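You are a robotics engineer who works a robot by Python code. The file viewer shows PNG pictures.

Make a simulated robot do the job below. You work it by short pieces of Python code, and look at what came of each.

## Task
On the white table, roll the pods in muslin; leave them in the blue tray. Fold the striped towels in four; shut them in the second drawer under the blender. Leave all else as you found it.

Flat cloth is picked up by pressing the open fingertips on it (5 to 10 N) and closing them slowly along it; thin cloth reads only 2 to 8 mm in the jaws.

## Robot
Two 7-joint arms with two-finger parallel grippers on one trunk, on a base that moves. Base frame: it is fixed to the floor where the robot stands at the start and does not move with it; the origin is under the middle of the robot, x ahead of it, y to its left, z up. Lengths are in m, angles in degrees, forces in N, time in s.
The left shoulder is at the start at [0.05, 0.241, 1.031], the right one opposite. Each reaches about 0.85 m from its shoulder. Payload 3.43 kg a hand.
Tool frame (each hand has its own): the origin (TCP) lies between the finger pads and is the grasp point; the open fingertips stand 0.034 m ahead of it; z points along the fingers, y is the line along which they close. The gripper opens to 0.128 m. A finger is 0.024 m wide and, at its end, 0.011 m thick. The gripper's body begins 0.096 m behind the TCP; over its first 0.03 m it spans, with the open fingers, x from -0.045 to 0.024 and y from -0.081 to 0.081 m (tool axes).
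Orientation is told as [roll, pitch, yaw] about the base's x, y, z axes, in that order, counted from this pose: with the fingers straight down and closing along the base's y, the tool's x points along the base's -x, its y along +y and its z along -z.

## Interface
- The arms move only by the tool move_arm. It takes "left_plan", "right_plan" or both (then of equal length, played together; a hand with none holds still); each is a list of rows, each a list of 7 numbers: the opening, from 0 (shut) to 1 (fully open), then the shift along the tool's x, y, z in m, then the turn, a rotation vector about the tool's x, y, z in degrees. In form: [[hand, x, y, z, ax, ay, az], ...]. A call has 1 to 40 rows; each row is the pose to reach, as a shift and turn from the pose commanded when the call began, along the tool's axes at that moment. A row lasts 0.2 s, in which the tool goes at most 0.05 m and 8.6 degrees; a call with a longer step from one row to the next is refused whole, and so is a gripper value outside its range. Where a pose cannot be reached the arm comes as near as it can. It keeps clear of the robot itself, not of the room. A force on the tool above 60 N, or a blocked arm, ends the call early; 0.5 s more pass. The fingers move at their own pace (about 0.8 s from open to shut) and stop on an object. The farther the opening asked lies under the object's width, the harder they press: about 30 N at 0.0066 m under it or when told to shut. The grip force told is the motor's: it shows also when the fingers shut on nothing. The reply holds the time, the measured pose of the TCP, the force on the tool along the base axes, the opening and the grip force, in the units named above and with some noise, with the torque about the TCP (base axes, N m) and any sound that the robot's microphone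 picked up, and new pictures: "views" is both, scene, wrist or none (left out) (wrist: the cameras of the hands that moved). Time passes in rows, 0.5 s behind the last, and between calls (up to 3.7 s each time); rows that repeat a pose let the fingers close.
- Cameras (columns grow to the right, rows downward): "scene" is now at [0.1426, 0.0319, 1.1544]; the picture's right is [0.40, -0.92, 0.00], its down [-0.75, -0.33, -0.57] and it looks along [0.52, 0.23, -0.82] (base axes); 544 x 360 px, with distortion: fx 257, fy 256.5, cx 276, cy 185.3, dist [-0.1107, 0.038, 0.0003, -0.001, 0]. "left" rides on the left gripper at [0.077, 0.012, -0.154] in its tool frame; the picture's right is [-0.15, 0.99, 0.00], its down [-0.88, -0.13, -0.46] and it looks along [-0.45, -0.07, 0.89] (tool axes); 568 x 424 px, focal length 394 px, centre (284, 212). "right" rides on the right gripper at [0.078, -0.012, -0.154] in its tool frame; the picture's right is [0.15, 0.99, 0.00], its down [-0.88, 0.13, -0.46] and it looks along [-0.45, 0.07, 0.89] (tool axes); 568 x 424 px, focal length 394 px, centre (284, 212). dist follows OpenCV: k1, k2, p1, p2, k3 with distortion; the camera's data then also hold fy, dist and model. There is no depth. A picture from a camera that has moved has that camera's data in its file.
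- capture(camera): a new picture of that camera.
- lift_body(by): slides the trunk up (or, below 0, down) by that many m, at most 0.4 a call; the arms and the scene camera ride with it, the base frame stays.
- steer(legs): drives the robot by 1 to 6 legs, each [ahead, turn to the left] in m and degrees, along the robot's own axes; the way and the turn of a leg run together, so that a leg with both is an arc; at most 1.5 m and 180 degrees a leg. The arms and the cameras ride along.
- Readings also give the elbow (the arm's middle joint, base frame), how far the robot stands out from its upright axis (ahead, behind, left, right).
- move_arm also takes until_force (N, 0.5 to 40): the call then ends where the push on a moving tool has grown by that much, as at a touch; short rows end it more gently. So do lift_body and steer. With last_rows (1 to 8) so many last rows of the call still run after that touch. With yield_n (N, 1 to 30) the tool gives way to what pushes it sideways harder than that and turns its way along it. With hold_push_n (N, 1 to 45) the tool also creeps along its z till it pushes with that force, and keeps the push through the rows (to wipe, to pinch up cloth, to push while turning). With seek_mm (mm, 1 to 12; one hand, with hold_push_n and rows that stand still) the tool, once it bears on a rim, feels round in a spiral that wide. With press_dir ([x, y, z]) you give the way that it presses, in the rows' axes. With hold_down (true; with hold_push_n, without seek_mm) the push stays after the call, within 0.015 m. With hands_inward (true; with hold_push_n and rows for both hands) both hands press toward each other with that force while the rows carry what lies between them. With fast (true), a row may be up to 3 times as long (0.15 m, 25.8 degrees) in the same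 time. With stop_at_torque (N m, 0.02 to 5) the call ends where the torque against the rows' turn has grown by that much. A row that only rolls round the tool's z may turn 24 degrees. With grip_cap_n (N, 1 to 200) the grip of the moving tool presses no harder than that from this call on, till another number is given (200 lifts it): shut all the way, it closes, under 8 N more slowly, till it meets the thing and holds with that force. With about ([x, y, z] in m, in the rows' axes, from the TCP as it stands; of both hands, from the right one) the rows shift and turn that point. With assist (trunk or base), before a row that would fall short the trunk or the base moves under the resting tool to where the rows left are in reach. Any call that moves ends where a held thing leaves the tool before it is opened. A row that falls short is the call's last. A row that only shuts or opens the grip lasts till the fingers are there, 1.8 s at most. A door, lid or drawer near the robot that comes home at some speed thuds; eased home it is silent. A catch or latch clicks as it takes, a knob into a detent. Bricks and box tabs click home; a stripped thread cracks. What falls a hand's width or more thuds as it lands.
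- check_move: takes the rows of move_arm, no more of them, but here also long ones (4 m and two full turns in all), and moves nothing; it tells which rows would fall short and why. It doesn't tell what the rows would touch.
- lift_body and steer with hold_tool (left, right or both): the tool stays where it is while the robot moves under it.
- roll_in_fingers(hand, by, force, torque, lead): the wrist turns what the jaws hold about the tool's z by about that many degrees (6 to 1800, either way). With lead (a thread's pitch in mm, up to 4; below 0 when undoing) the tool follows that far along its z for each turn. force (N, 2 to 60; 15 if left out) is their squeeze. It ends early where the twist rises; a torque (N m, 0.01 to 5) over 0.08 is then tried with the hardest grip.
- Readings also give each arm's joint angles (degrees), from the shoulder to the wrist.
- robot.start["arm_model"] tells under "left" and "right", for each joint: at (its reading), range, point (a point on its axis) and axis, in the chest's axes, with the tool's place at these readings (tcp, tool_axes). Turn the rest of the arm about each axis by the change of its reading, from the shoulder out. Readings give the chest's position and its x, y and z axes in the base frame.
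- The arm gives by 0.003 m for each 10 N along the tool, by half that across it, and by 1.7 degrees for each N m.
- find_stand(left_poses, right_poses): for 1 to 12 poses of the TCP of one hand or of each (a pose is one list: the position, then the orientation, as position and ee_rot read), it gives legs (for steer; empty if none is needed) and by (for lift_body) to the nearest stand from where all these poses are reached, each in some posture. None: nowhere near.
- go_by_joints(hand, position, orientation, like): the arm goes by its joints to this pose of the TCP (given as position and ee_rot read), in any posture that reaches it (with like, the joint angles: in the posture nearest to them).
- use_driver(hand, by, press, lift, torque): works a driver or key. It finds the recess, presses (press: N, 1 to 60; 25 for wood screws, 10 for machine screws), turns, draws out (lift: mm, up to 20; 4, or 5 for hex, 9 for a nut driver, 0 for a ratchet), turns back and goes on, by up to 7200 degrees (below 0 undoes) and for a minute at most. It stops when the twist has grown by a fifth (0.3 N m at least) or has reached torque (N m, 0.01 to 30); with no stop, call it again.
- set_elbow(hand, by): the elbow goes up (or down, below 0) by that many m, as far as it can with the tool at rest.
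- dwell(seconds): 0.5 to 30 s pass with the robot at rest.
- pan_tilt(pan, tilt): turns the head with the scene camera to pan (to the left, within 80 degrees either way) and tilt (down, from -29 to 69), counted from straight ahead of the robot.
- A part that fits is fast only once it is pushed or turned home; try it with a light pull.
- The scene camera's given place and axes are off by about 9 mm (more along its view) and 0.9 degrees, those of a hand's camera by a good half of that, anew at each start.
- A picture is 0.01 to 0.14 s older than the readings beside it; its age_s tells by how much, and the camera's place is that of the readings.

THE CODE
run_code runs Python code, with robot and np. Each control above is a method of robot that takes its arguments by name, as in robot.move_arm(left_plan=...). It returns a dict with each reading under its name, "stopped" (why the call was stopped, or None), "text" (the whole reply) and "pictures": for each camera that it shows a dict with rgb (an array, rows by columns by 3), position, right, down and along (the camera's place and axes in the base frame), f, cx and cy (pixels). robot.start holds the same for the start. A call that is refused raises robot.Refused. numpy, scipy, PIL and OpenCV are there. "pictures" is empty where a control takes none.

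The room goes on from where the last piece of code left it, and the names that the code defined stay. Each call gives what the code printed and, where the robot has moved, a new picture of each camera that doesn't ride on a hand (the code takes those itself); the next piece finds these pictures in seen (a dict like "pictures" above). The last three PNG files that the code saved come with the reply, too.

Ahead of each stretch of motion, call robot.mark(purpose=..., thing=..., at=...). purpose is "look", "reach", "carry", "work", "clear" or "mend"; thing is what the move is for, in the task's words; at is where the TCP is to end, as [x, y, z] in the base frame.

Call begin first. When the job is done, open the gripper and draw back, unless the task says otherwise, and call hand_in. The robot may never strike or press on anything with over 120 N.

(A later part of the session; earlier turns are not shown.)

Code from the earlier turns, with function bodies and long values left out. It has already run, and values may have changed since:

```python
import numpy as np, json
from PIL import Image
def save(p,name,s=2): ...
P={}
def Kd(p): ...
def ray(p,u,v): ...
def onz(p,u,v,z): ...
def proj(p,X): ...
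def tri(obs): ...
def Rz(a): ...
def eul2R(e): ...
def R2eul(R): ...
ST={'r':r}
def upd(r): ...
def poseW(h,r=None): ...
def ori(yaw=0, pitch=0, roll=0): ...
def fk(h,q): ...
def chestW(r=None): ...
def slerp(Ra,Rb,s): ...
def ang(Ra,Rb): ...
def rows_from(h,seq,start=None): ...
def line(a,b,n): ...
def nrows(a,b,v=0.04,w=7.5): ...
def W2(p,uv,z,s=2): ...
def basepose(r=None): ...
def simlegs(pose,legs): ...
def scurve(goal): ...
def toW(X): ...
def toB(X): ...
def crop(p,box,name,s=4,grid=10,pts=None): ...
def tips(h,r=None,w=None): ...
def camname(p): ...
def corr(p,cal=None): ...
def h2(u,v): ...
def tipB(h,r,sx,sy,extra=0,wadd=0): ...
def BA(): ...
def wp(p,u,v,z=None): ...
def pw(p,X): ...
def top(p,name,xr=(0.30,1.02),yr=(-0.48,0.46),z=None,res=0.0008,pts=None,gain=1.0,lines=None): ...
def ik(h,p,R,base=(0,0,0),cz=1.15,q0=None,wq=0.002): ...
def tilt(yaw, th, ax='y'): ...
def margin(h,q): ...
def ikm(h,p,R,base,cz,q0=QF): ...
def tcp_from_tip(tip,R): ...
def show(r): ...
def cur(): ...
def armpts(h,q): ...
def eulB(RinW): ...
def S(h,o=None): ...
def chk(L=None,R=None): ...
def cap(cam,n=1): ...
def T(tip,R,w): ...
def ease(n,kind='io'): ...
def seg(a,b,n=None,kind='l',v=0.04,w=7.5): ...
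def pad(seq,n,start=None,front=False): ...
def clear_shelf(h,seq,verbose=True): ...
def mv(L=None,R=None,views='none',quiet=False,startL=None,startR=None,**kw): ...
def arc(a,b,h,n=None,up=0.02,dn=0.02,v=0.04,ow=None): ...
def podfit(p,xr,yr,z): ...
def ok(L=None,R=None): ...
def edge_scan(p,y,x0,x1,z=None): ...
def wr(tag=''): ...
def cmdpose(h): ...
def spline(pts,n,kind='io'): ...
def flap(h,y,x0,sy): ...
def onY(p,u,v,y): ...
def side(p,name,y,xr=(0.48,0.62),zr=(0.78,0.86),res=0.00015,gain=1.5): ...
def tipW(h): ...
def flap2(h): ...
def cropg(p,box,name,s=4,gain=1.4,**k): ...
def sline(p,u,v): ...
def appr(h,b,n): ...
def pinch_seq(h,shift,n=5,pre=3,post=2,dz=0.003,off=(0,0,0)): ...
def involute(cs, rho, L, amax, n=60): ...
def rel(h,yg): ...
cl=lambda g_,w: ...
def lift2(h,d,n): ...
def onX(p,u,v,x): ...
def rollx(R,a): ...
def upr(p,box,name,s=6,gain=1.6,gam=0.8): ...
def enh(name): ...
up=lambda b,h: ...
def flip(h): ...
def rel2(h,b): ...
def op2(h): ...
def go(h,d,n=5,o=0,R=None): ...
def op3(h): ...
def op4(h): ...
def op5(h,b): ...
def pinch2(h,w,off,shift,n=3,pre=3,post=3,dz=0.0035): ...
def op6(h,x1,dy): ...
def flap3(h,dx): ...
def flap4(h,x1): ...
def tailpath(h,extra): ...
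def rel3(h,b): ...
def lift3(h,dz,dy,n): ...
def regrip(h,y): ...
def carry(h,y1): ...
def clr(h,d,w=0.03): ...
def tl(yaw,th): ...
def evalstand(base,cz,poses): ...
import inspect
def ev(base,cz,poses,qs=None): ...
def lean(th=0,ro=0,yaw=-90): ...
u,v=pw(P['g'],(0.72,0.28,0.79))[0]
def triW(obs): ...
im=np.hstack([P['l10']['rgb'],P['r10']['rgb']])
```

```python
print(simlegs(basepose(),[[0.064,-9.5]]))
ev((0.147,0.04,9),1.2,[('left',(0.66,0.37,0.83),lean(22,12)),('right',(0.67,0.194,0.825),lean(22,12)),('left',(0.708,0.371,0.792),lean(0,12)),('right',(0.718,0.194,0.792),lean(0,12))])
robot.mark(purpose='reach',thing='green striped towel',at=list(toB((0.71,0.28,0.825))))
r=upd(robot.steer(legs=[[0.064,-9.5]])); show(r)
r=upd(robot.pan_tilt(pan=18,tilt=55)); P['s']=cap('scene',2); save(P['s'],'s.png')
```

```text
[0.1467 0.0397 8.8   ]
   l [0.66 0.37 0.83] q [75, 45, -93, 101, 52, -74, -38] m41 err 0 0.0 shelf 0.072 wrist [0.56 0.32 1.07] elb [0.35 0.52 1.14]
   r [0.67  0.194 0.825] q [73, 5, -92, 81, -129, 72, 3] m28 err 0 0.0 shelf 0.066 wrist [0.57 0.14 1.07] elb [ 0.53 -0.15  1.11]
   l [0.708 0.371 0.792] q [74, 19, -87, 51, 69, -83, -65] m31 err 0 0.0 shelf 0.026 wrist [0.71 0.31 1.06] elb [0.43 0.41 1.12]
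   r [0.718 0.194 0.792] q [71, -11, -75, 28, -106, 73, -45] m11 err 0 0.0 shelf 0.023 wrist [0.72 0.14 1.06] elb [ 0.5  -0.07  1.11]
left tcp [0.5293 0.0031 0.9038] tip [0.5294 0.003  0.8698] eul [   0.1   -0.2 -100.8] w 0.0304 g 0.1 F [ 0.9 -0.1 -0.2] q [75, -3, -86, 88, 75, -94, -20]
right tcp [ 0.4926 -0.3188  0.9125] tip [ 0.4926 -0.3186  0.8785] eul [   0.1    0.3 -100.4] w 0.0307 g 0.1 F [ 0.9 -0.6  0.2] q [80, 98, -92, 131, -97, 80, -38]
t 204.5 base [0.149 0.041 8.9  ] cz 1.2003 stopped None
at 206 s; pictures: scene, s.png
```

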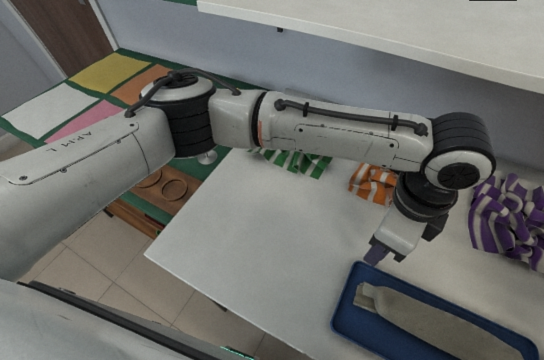

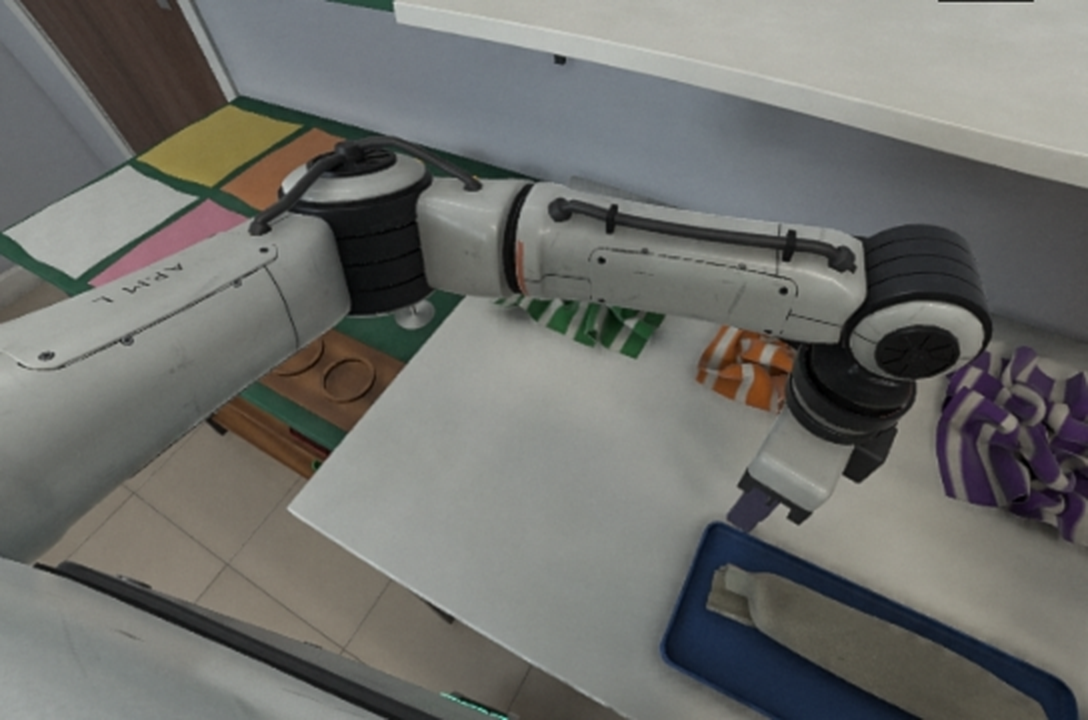

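```python
def path(h,way,n,kind='io',start=None):
    """way: list of (tip,R,width); smooth spline through tips from the present pose, orientation slerped piecewise"""
    a=start if start is not None else S(h)
    tips=[a[0]+a[1][:,2]*0.034]+[np.array(w[0],float) for w in way]
    Rs=[a[1]]+[w[1] for w in way]; ws=[a[2]*0.128]+[w[2] for w in way]
    tips=np.array(tips); d=np.r_[0,np.cumsum(np.linalg.norm(np.diff(tips,axis=0),axis=1)+0.002*np.array([ang(Rs[i],Rs[i+1]) for i in range(len(way))]))]
    d/=d[-1]
    from scipy.interpolate import PchipInterpolator
    cs=PchipInterpolator(d,tips); out=[]
    for s in ease(n,kind):
        k=min(np.searchsorted(d,s,side='right')-1,len(way)-1); f=(s-d[k])/(d[k+1]-d[k])
        out.append(T(cs(s),slerp(Rs[k],Rs[k+1],f),ws[k]+(ws[k+1]-ws[k])*f))
    return out
L=path('left',[((0.58,0.24,0.86),lean(14,6),0.034),((0.675,0.371,0.832),lean(20,12),0.034)],16)
R=path('right',[((0.57,-0.05,0.87),lean(12,6),0.034),((0.685,0.194,0.826),lean(20,12),0.034)],16)
clear_shelf('left',L);clear_shelf('right',R); ok(L,R)
print(min(np.linalg.norm(a[0]-b[0]) for a,b in zip(L,R)))
r=mv(L,R); wr()
```

```text
left shelf clearance 0.049 joint margin 21 ik err 0.0000
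right shelf clearance 0.045 joint margin 8 ik err 0.0000
0.17738376475878506
left tcp [0.663  0.3645 0.8629] tip [0.6745 0.371  0.8316] eul [ 19.8  11.8 -89.9] w 0.0333 g 0.1 F [ 1.4 -0.  -0.7] q [75, 43, -91, 96, 55, -75, -42]
right tcp [0.6737 0.1875 0.8569] tip [0.6853 0.194  0.8256] eul [ 20.   11.8 -90. ] w 0.0337 g 0.1 F [ 0.6 -2.  -0.7] q [75, 4, -92, 76, -124, 70, -1]
t 209.4 base [0.149 0.041 8.9  ] cz 1.1995 stopped None
["left joints allow a turn about the tool's z of: [140.0, -280.0]", "right joints allow a turn about the tool's z of: [200.0, -180.0]"]
at 209 s; pictures: scene, wr.png
```

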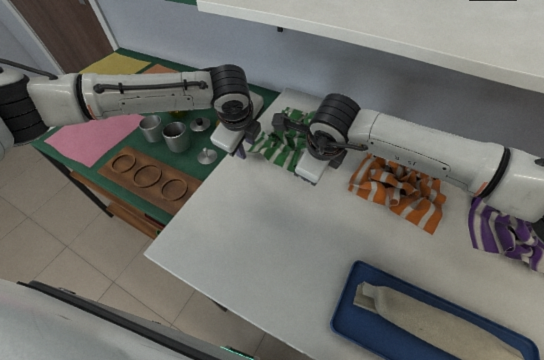

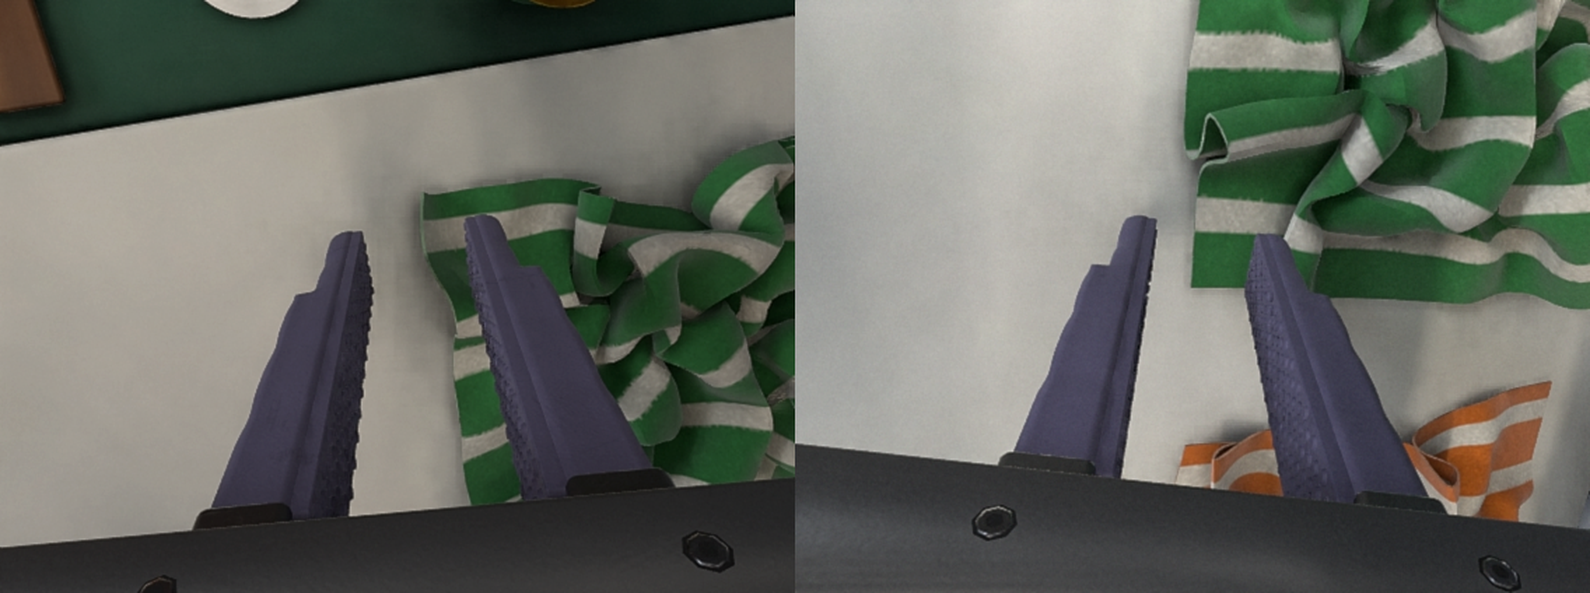

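```python
print('L corner',triW([(P['l'],303.6,138),(P['h'],196.5,107.6),(P['g'],140,143)]), wp(P['l'],303.6,138,0.803))
print('R corner',wp(P['r'],283.5,205,0.792), wp(P['r'],285,160,0.792), wp(P['r'],340,206,0.792))
top(P['l'],'c1.png',xr=(0.65,0.80),yr=(0.27,0.43),z=0.80,res=0.0002,gain=1.3)
top(P['r'],'c2.png',xr=(0.65,0.80),yr=(0.13,0.29),z=0.793,res=0.0002,gain=1.3)
```

```text
L corner (array([0.6926, 0.3898, 0.7968]), array([1.2, 1.9, 0.7])) [0.6915 0.3897 0.803 ]
R corner [0.696  0.1726 0.792 ] [0.6948 0.1997 0.792 ] [0.7348 0.1708 0.792 ]
at 209 s; pictures: c1.png, c2.png
```

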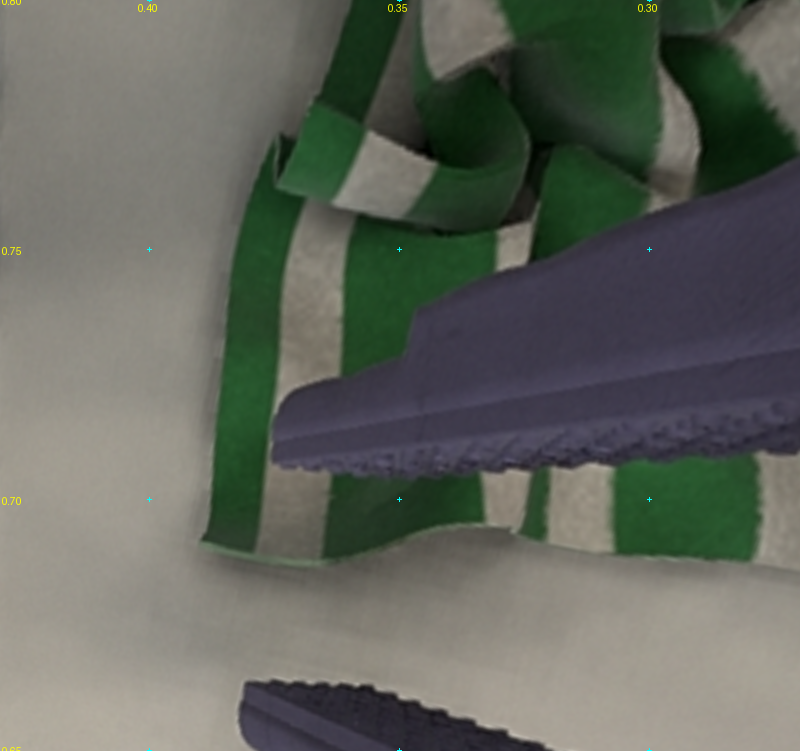

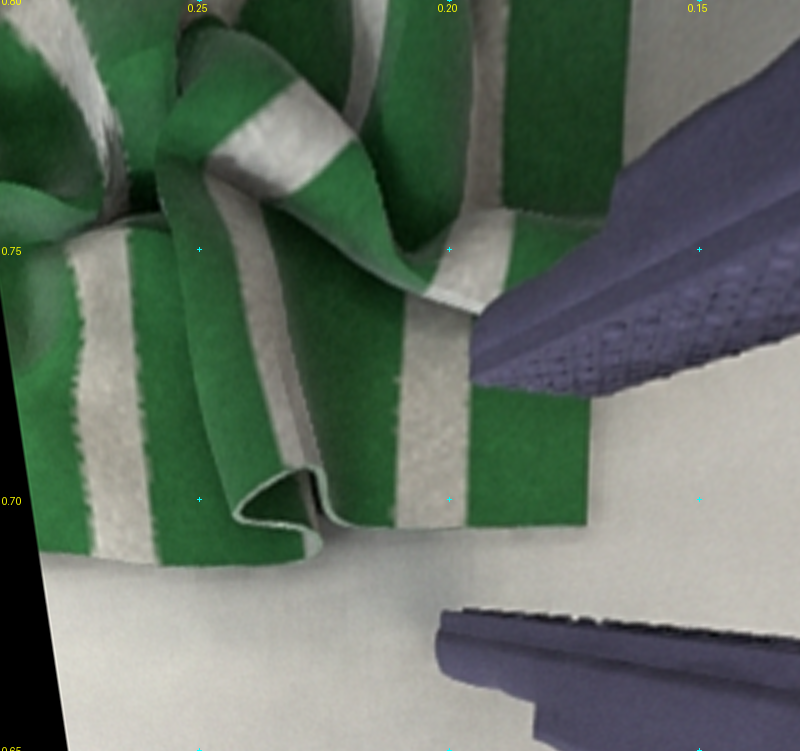

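```python
robot.mark(purpose='reach',thing='green striped towel, near corners',at=list(toB((0.711,0.28,0.794))))
L=path('left',[((0.703,0.373,0.819),lean(7,12),0.028),((0.7085,0.374,0.798),lean(0,12),0.028)],6)
R=path('right',[((0.706,0.191,0.814),lean(7,12),0.028),((0.7135,0.190,0.798),lean(0,12),0.028)],6)
clear_shelf('left',L);clear_shelf('right',R); ok(L,R)
r=mv(L,R); wr()
```

```text
left shelf clearance 0.003 joint margin 32 ik err 0.0000
right shelf clearance 0.008 joint margin 15 ik err 0.0000
left tcp [0.7087 0.3668 0.8317] tip [0.7089 0.3739 0.7984] eul [  0.2  12.  -90.2] w 0.0274 g 0.1 F [ 0.5  0.9 -1.2] q [76, 21, -89, 53, 71, -83, -64]
right tcp [0.7135 0.1826 0.8313] tip [0.7133 0.1897 0.7981] eul [ -0.3  12.1 -90.1] w 0.0277 g 0.0 F [-0.1 -0.2  1.5] q [73, -8, -83, 35, -99, 72, -40]
t 211.3 base [0.149 0.041 8.9  ] cz 1.1995 stopped None
["left joints allow a turn about the tool's z of: [110.0, -240.0]", "right joints allow a turn about the tool's z of: [210.0, -130.0]"]
at 211 s; pictures: scene, wr.png
```

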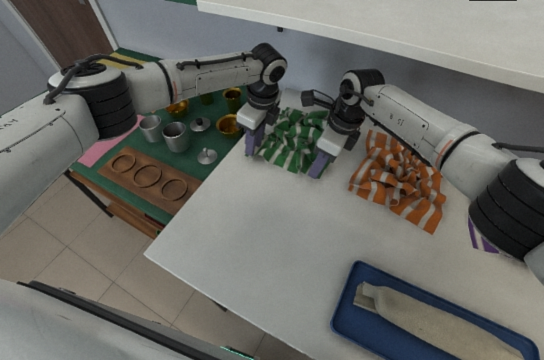

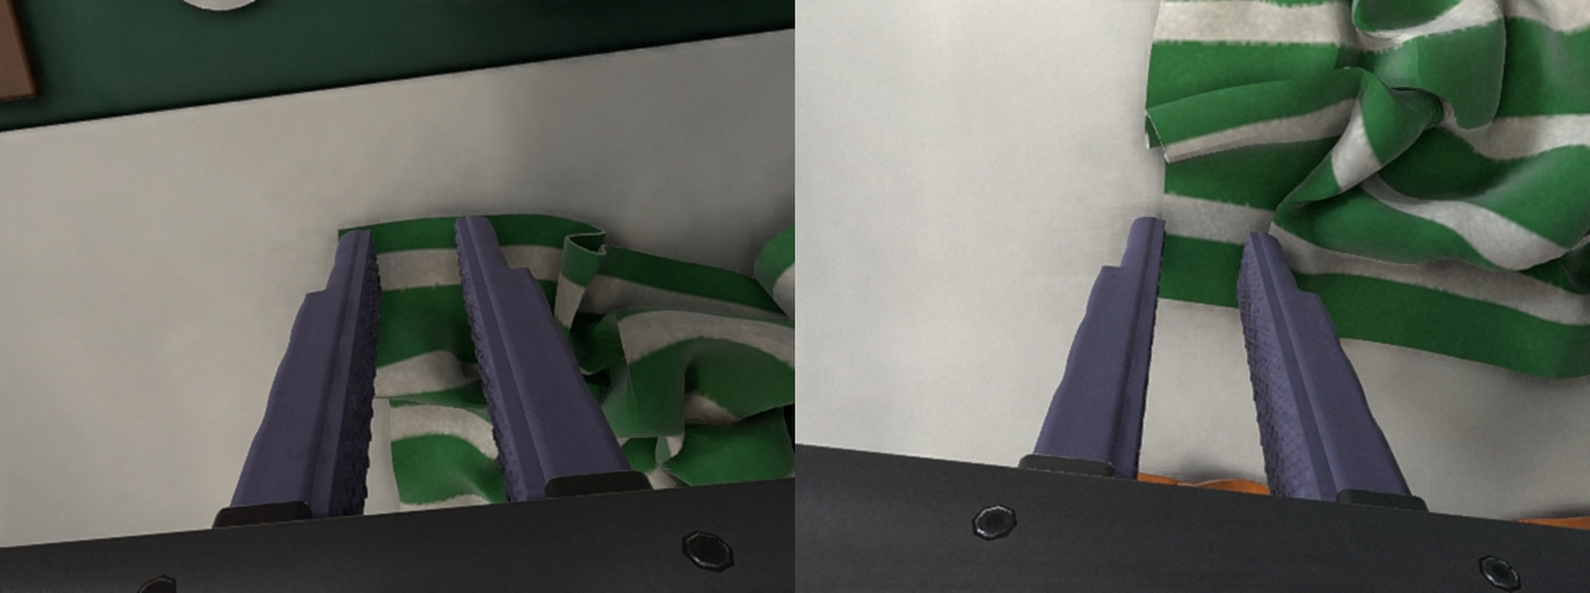

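```python
print(wp(P['l'],339/1.4,229/1.4,0.795), wp(P['r'],(1165-795)/1.4,200/1.4,0.792), wp(P['r'],(1160-795)/1.4,298/1.4,0.792))
def fingerpts(h):
    p,R=poseW(h); w=ST['r'][h+'_width']; t=p+R[:,2]*0.034
    return np.array([t+R[:,0]*sx*0.012+R[:,1]*sy*(w/2+d) for sx in(-1,1) for sy in(-1,1) for d in(0,0.011)])
cropg(P['r'],(220,110,380,250),'c1.png',s=6,gain=1.2,pts=pw(P['r'],fingerpts('right')))
cropg(P['l'],(220,110,380,250),'c2.png',s=6,gain=1.4,pts=pw(P['l'],fingerpts('left')))
```

```text
[0.6829 0.3875 0.795 ] [0.6975 0.2066 0.792 ] [0.7004 0.1705 0.792 ]
at 211 s; pictures: c1.png, c2.png
```

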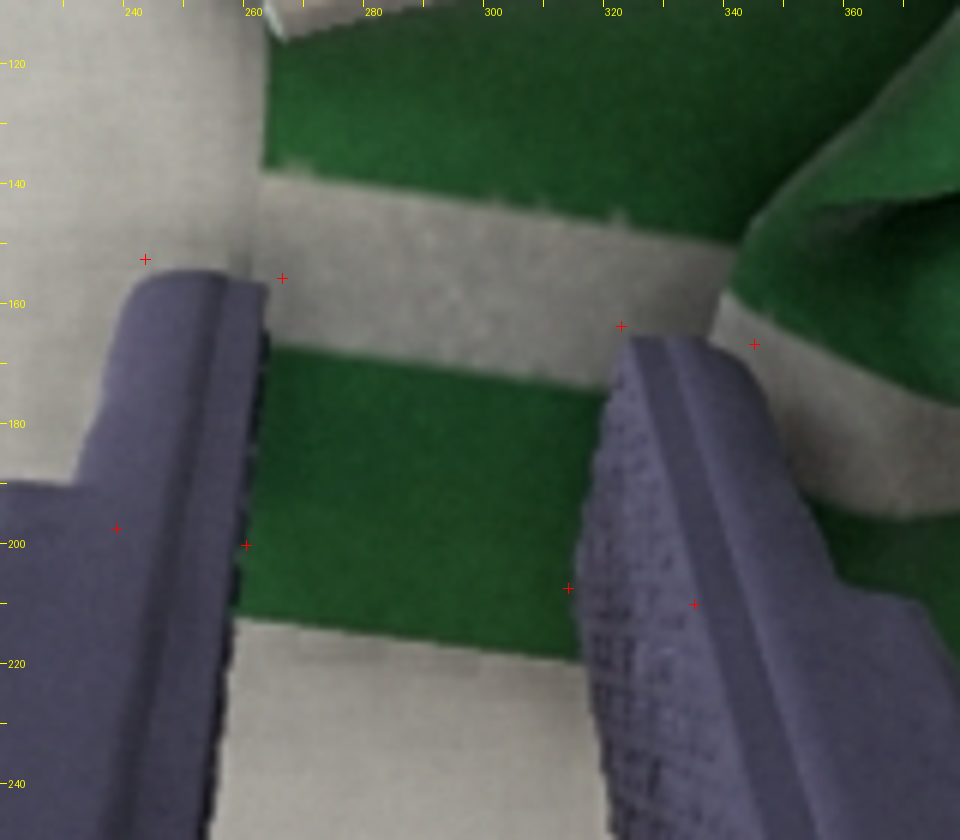

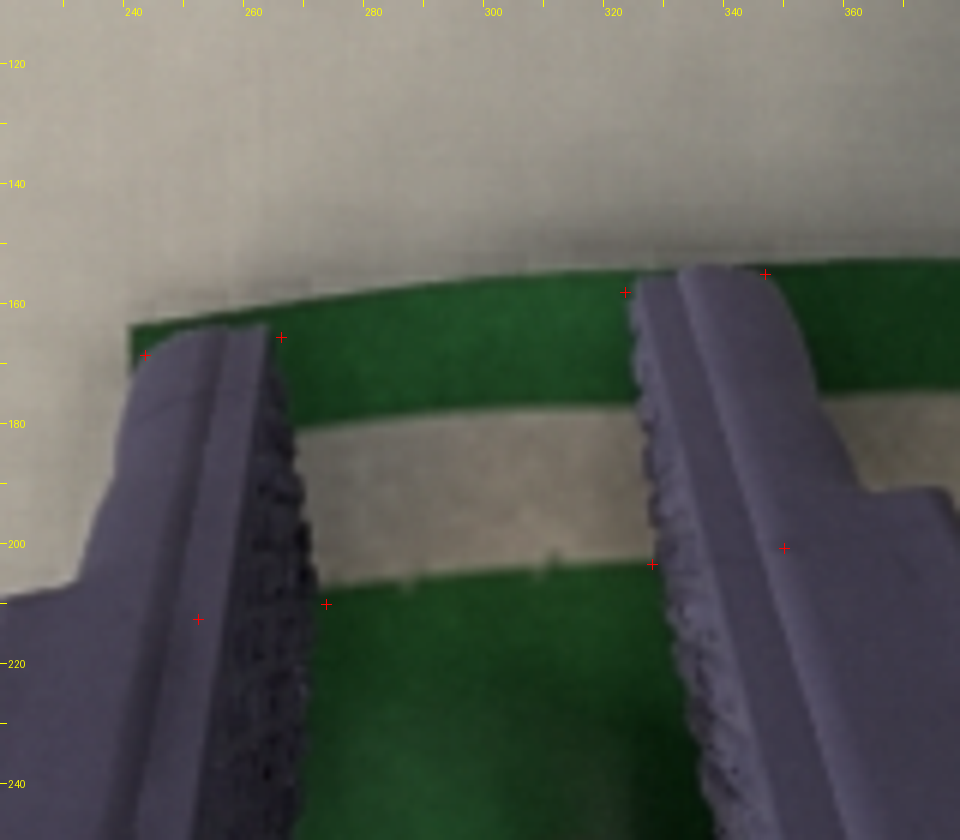

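```python
L=pinch_seq('left',(0,0,0),n=5,pre=3,post=2,dz=0.003,off=(-0.005,0.001,0))
R=pinch_seq('right',(0,0,0),n=5,pre=3,post=2,dz=0.003,off=(0.003,0,0))
ok(L,R)
r=mv(L,R,hold_push_n=6); wr()
```

```text
left tcp [0.7039 0.3685 0.8279] tip [0.7041 0.3757 0.7947] eul [  0.3  12.2 -90.1] w 0.0083 g 16.7 F [-1.2  0.7  6.6] q [75, 22, -89, 54, 70, -83, -64]
right tcp [0.7173 0.1838 0.8285] tip [0.7175 0.191  0.7953] eul [  0.3  12.2 -90. ] w 0.0 g 23.7 F [ 0.9 -1.2  6.2] q [73, -9, -83, 32, -99, 71, -42]
t 214.5 base [0.149 0.041 8.9  ] cz 1.1995 stopped None
["left joints allow a turn about the tool's z of: [110.0, -240.0]", "right joints allow a turn about the tool's z of: [210.0, -130.0]"]
at 215 s; pictures: scene, wr.png
```

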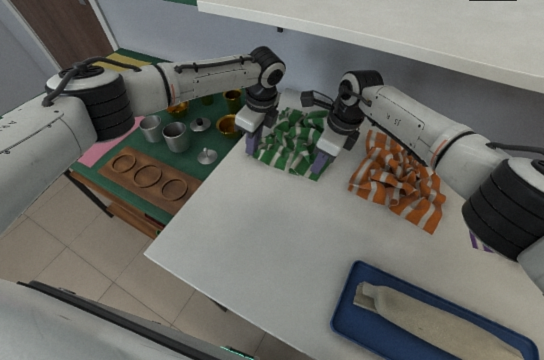

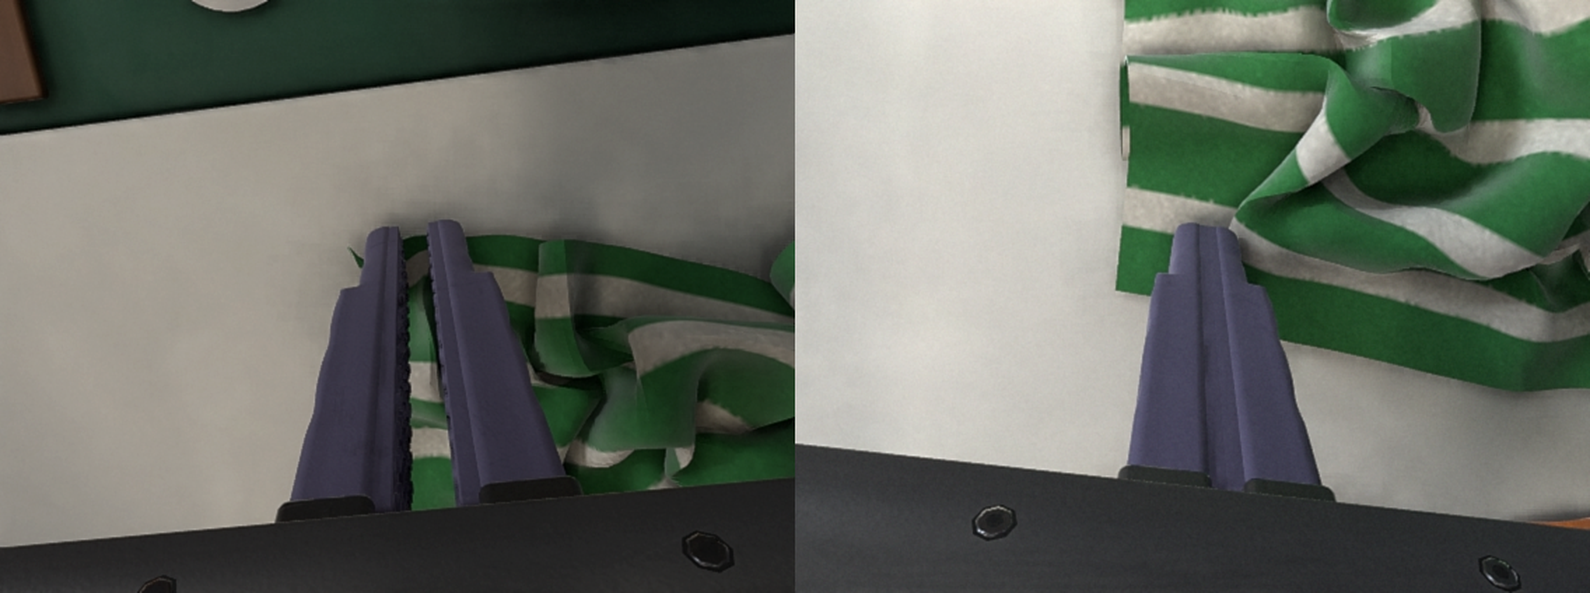

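```python
print(wp(P['r'],(1116-795)/1.4,290/1.4,0.793), wp(P['r'],(1127-795)/1.4,170/1.4,0.793), wp(P['r'],(1235-795)/1.4,222/1.4,0.80))
top(P['r'],'c2.png',xr=(0.65,0.80),yr=(0.13,0.29),z=0.793,res=0.0002,gain=1.3)
cropg(P['l'],(220,130,420,330),'c1.png',s=5,gain=1.6)
```

```text
[0.6885 0.1737 0.793 ] [0.6877 0.2165 0.793 ] [0.7265 0.2048 0.8   ]
at 215 s; pictures: c2.png, c1.png
```

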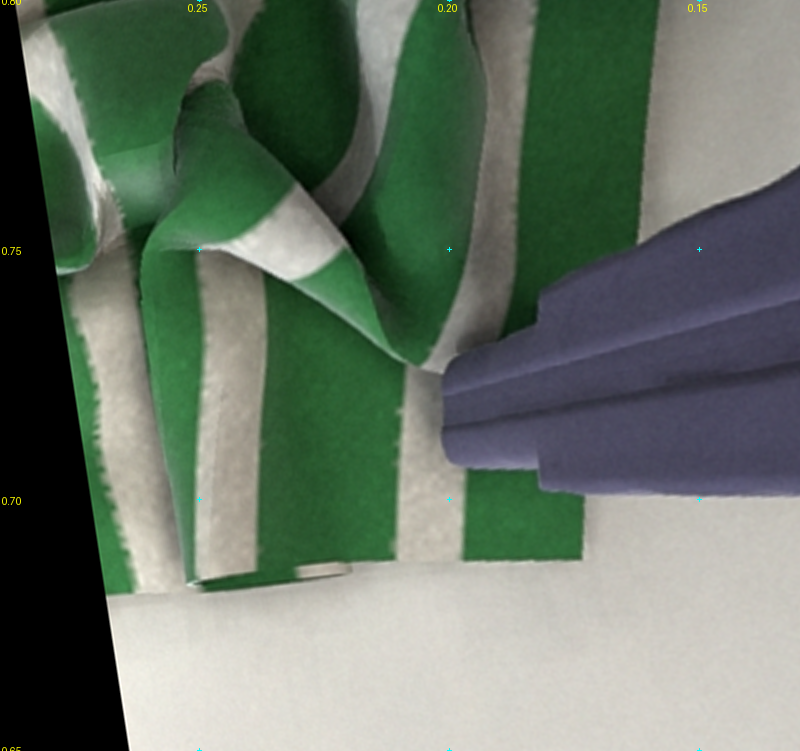

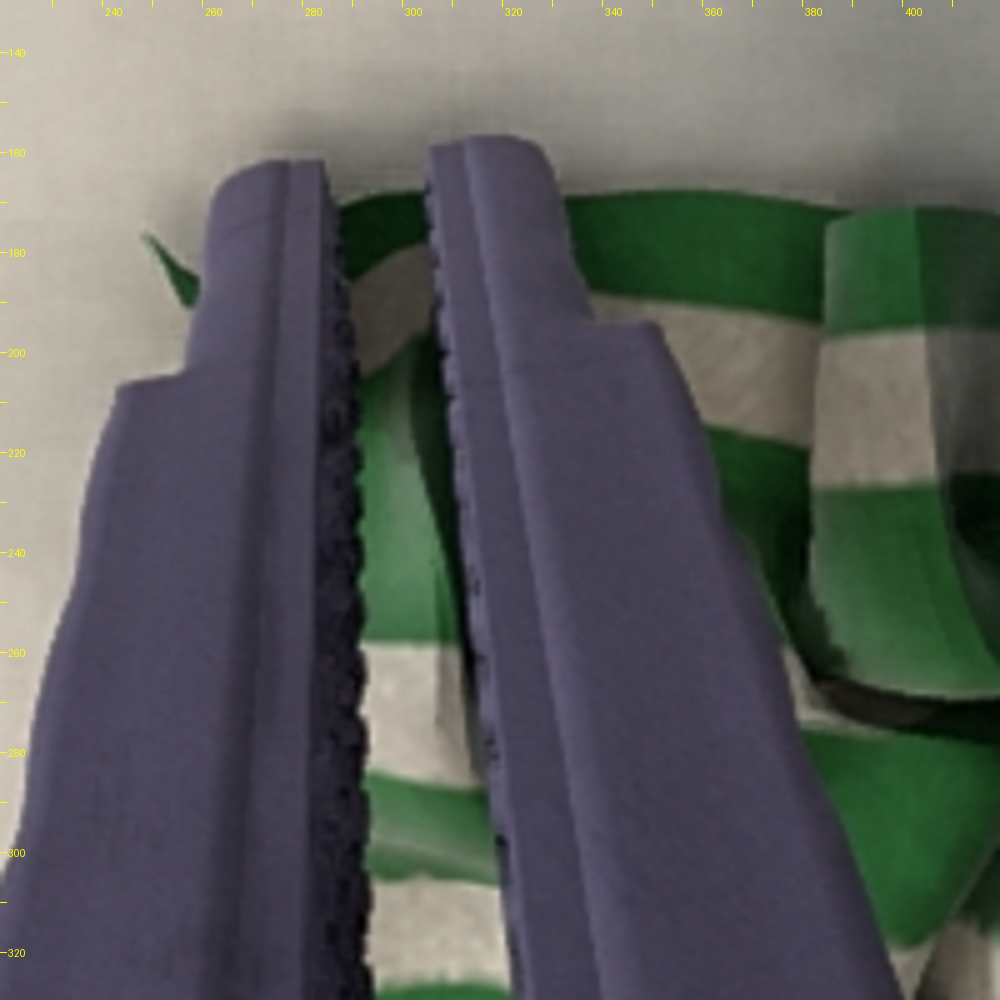

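```python
robot.mark(purpose='mend',thing='green striped towel, right corner',at=list(toB((0.675,0.187,0.793))))
st=cmdpose('right'); t0=st[0]+st[1][:,2]*0.034; print(t0)
R=path('right',[((0.677,0.187,t0[2]),lean(0,12),0.0)],5,start=(st[0],st[1],0.0))
R+=path('right',[((0.676,0.186,0.801),lean(0,8),0.008),((0.675,0.186,0.80),lean(0,3),0.036)],4,start=R[-1])
R+=[R[-1]]
ok(None,R)
r=mv(None,R,startR=st); wr()
top(P['r'],'c2.png',xr=(0.62,0.77),yr=(0.13,0.29),z=0.793,res=0.0002,gain=1.3)
```

```text
[0.7175 0.1914 0.7934]
left tcp [0.704  0.3686 0.8279] tip [0.7042 0.3757 0.7947] eul [  0.2  12.1 -90.1] w 0.0083 g 16.7 F [-1.6  0.4  7.1] q [75, 22, -89, 54, 70, -83, -64]
right tcp [0.6733 0.1842 0.833 ] tip [0.6733 0.186  0.799 ] eul [ -0.1   3.1 -90.2] w 0.036 g 0.1 F [-0.8 -0.4  0.1] q [74, -9, -88, 42, -102, 79, -29]
t 217.4 base [0.149 0.041 8.9  ] cz 1.1995 stopped None
["right joints allow a turn about the tool's z of: [200.0, -140.0]"]
at 217 s; pictures: scene, wr.png, c2.png
```

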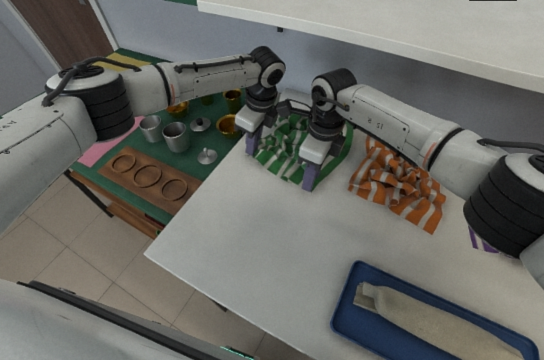

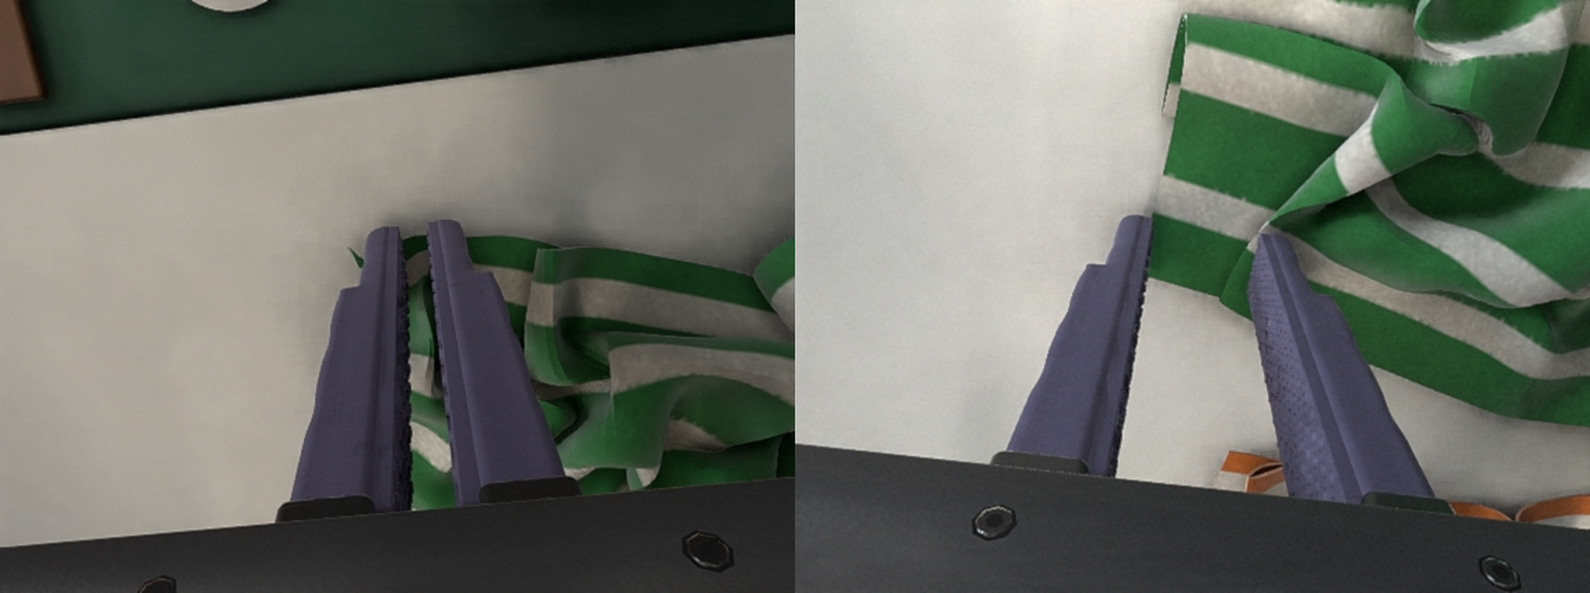

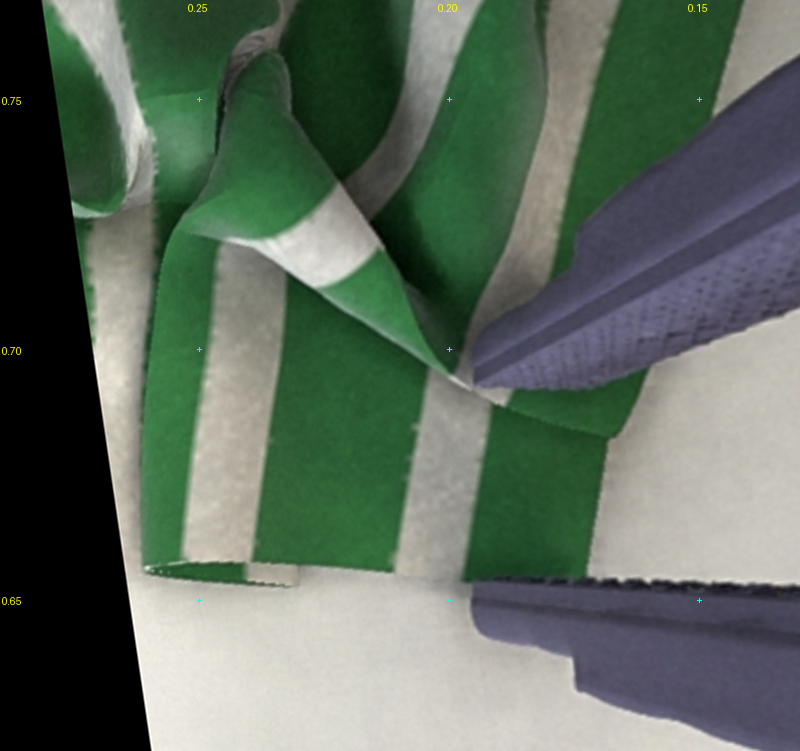

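```python
Rr=lean(3,3,-94)
def ctr(gap,z,xin=0.6635): return (xin+gap/2,0.1865-0.07*(gap/2-0.005),z)
R=path('right',[((0.672,0.186,0.811),lean(2,3,-92),0.030),((0.669,0.1865,0.808),Rr,0.010),(ctr(0.010,0.7975),Rr,0.010)],6)
R+=[R[-1]]
R+=seg(R[-1],T(ctr(0.010,0.7925),Rr,0.010),n=2)
R+=seg(R[-1],T(ctr(0.042,0.7932),Rr,0.042),n=6); R+=[R[-1]]
clear_shelf('right',R); ok(None,R)
r=mv(None,R); wr()
top(P['r'],'c2.png',xr=(0.62,0.77),yr=(0.13,0.29),z=0.793,res=0.0002,gain=1.3)
```

```text
right shelf clearance 0.004 joint margin 14 ik err 0.0000
left tcp [0.704  0.3686 0.8279] tip [0.7042 0.3757 0.7947] eul [  0.2  12.1 -90.1] w 0.0083 g 16.1 F [-1.5  0.5  7.1] q [75, 22, -89, 54, 70, -83, -64]
right tcp [0.6829 0.1834 0.8274] tip [0.6844 0.185  0.7935] eul [  2.4   2.9 -93.7] w 0.0419 g 0.0 F [ 0.4 -1.2  0.1] q [74, -10, -89, 41, -104, 77, -25]
t 220.8 base [0.149 0.041 8.9  ] cz 1.1995 stopped None
["right joints allow a turn about the tool's z of: [200.0, -140.0]"]
at 221 s; pictures: scene, wr.png, c2.png
```

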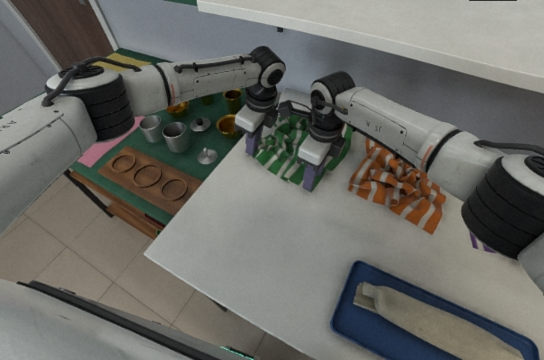

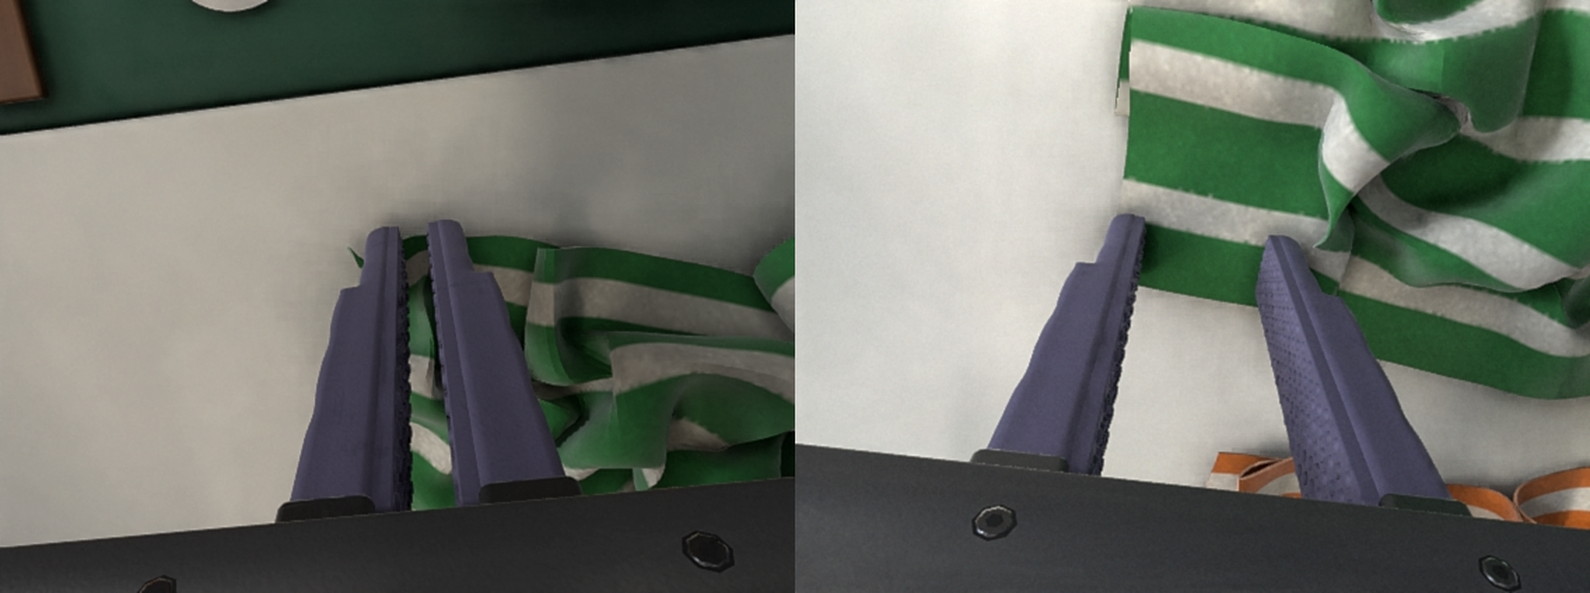

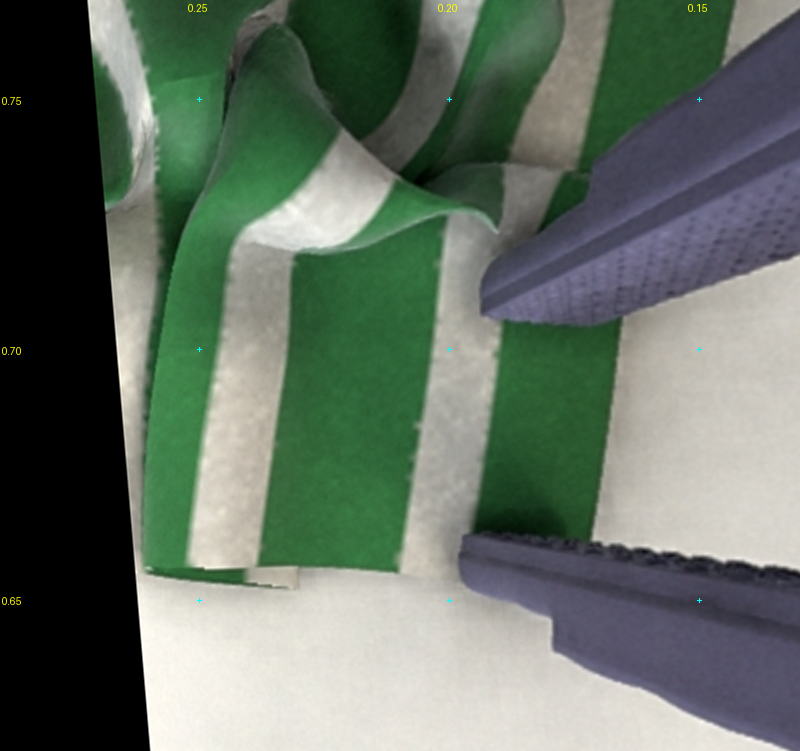

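```python
Rr=lean(0,2,-94); t=tipW('right')
a=T((t[0],t[1],0.7915),Rr,0.042); b=T((t[0]-0.004,t[1],0.7915),Rr,0.0)
R=[a]*3+seg(a,b,n=8)+[b]*2
ok(None,R)
r=mv(None,R,hold_push_n=7); wr()
```

```text
left tcp [0.7039 0.3686 0.8279] tip [0.7041 0.3758 0.7947] eul [  0.3  12.1 -90.1] w 0.0083 g 16.4 F [-1.1  0.5  6.6] q [75, 22, -89, 54, 70, -83, -64]
right tcp [0.6814 0.1839 0.826 ] tip [0.6817 0.1851 0.792 ] eul [  0.3   2.1 -94. ] w 0.0026 g 30.3 F [ 1.6 -0.   6.8] q [74, -12, -88, 35, -102, 78, -29]
t 225.6 base [0.149 0.041 8.9  ] cz 1.1995 stopped None
["right joints allow a turn about the tool's z of: [200.0, -140.0]"]
at 226 s; pictures: scene, wr.png
```

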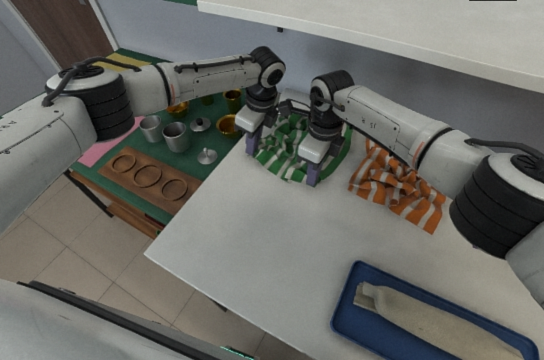

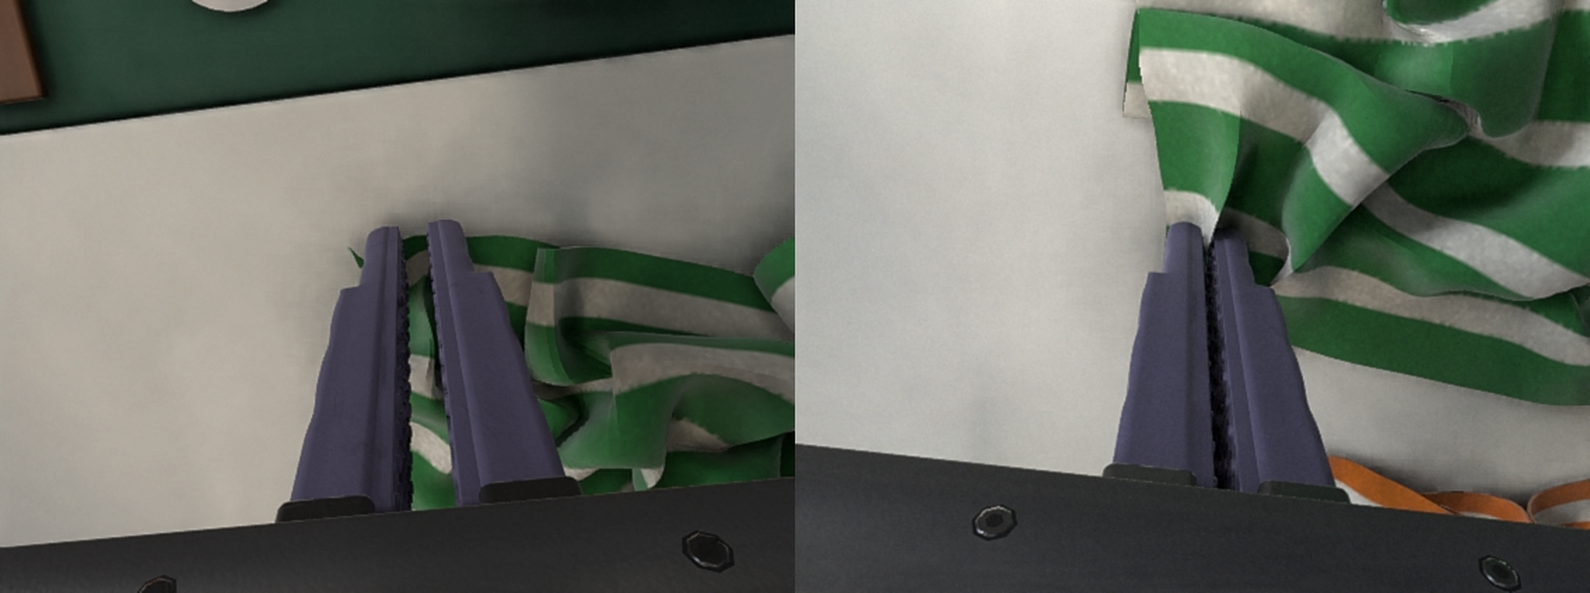

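```python
robot.mark(purpose='work',thing='green striped towel: draw out and lift',at=list(toB((0.54,0.235,0.90))))
sl=cmdpose('left'); sr=cmdpose('right')
L=path('left',[((0.70,0.375,0.803),lean(3,10),0),((0.61,0.366,0.83),lean(18,3),0),((0.55,0.36,0.90),lean(22,-3),0)],9,start=(sl[0],sl[1],0))
R=path('right',[((0.68,0.184,0.803),lean(3,3,-93),0),((0.605,0.145,0.83),lean(18,6,-91),0),((0.55,0.11,0.90),lean(22,10),0)],9,start=(sr[0],sr[1],0))
L=[(sl[0],sl[1],0)]+L; R=[(sr[0],sr[1],0)]+R
clear_shelf('left',L);clear_shelf('right',R); ok(L,R)
r=mv(L,R,startL=sl,startR=sr); wr(); P['s']=cap('scene',2); save(P['s'],'s.png')
```

```text
left shelf clearance 0.009 joint margin 17 ik err 0.0000
right shelf clearance 0.011 joint margin 11 ik err 0.0000
left tcp [0.5796 0.3629 0.8748] tip [0.5907 0.3637 0.8427] eul [ 19.    1.4 -89.7] w 0.0 g 23.6 F [-0.2  1.3 -0.7] q [70, 59, -86, 115, 60, -71, -39]
right tcp [0.5752 0.1295 0.8765] tip [0.5862 0.1335 0.8446] eul [ 18.9   7.4 -90.9] w 0.0026 g 30.0 F [ 1.  -0.  -1.1] q [78, 13, -97, 104, -124, 82, 16]
t 227.5 base [0.149 0.041 8.9  ] cz 1.2 stopped stopped in row 8 (left hand): the held thing left the tool; the commanded pose is now the measured one
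["left joints allow a turn about the tool's z of: [140.0, -220.0]", "right joints allow a turn about the tool's z of: [190.0, -200.0]", 'stopped in row 8 (left hand): the held thing left the tool; the commanded pose is now the measured one']
at 228 s; pictures: scene, wr.png, s.png
```

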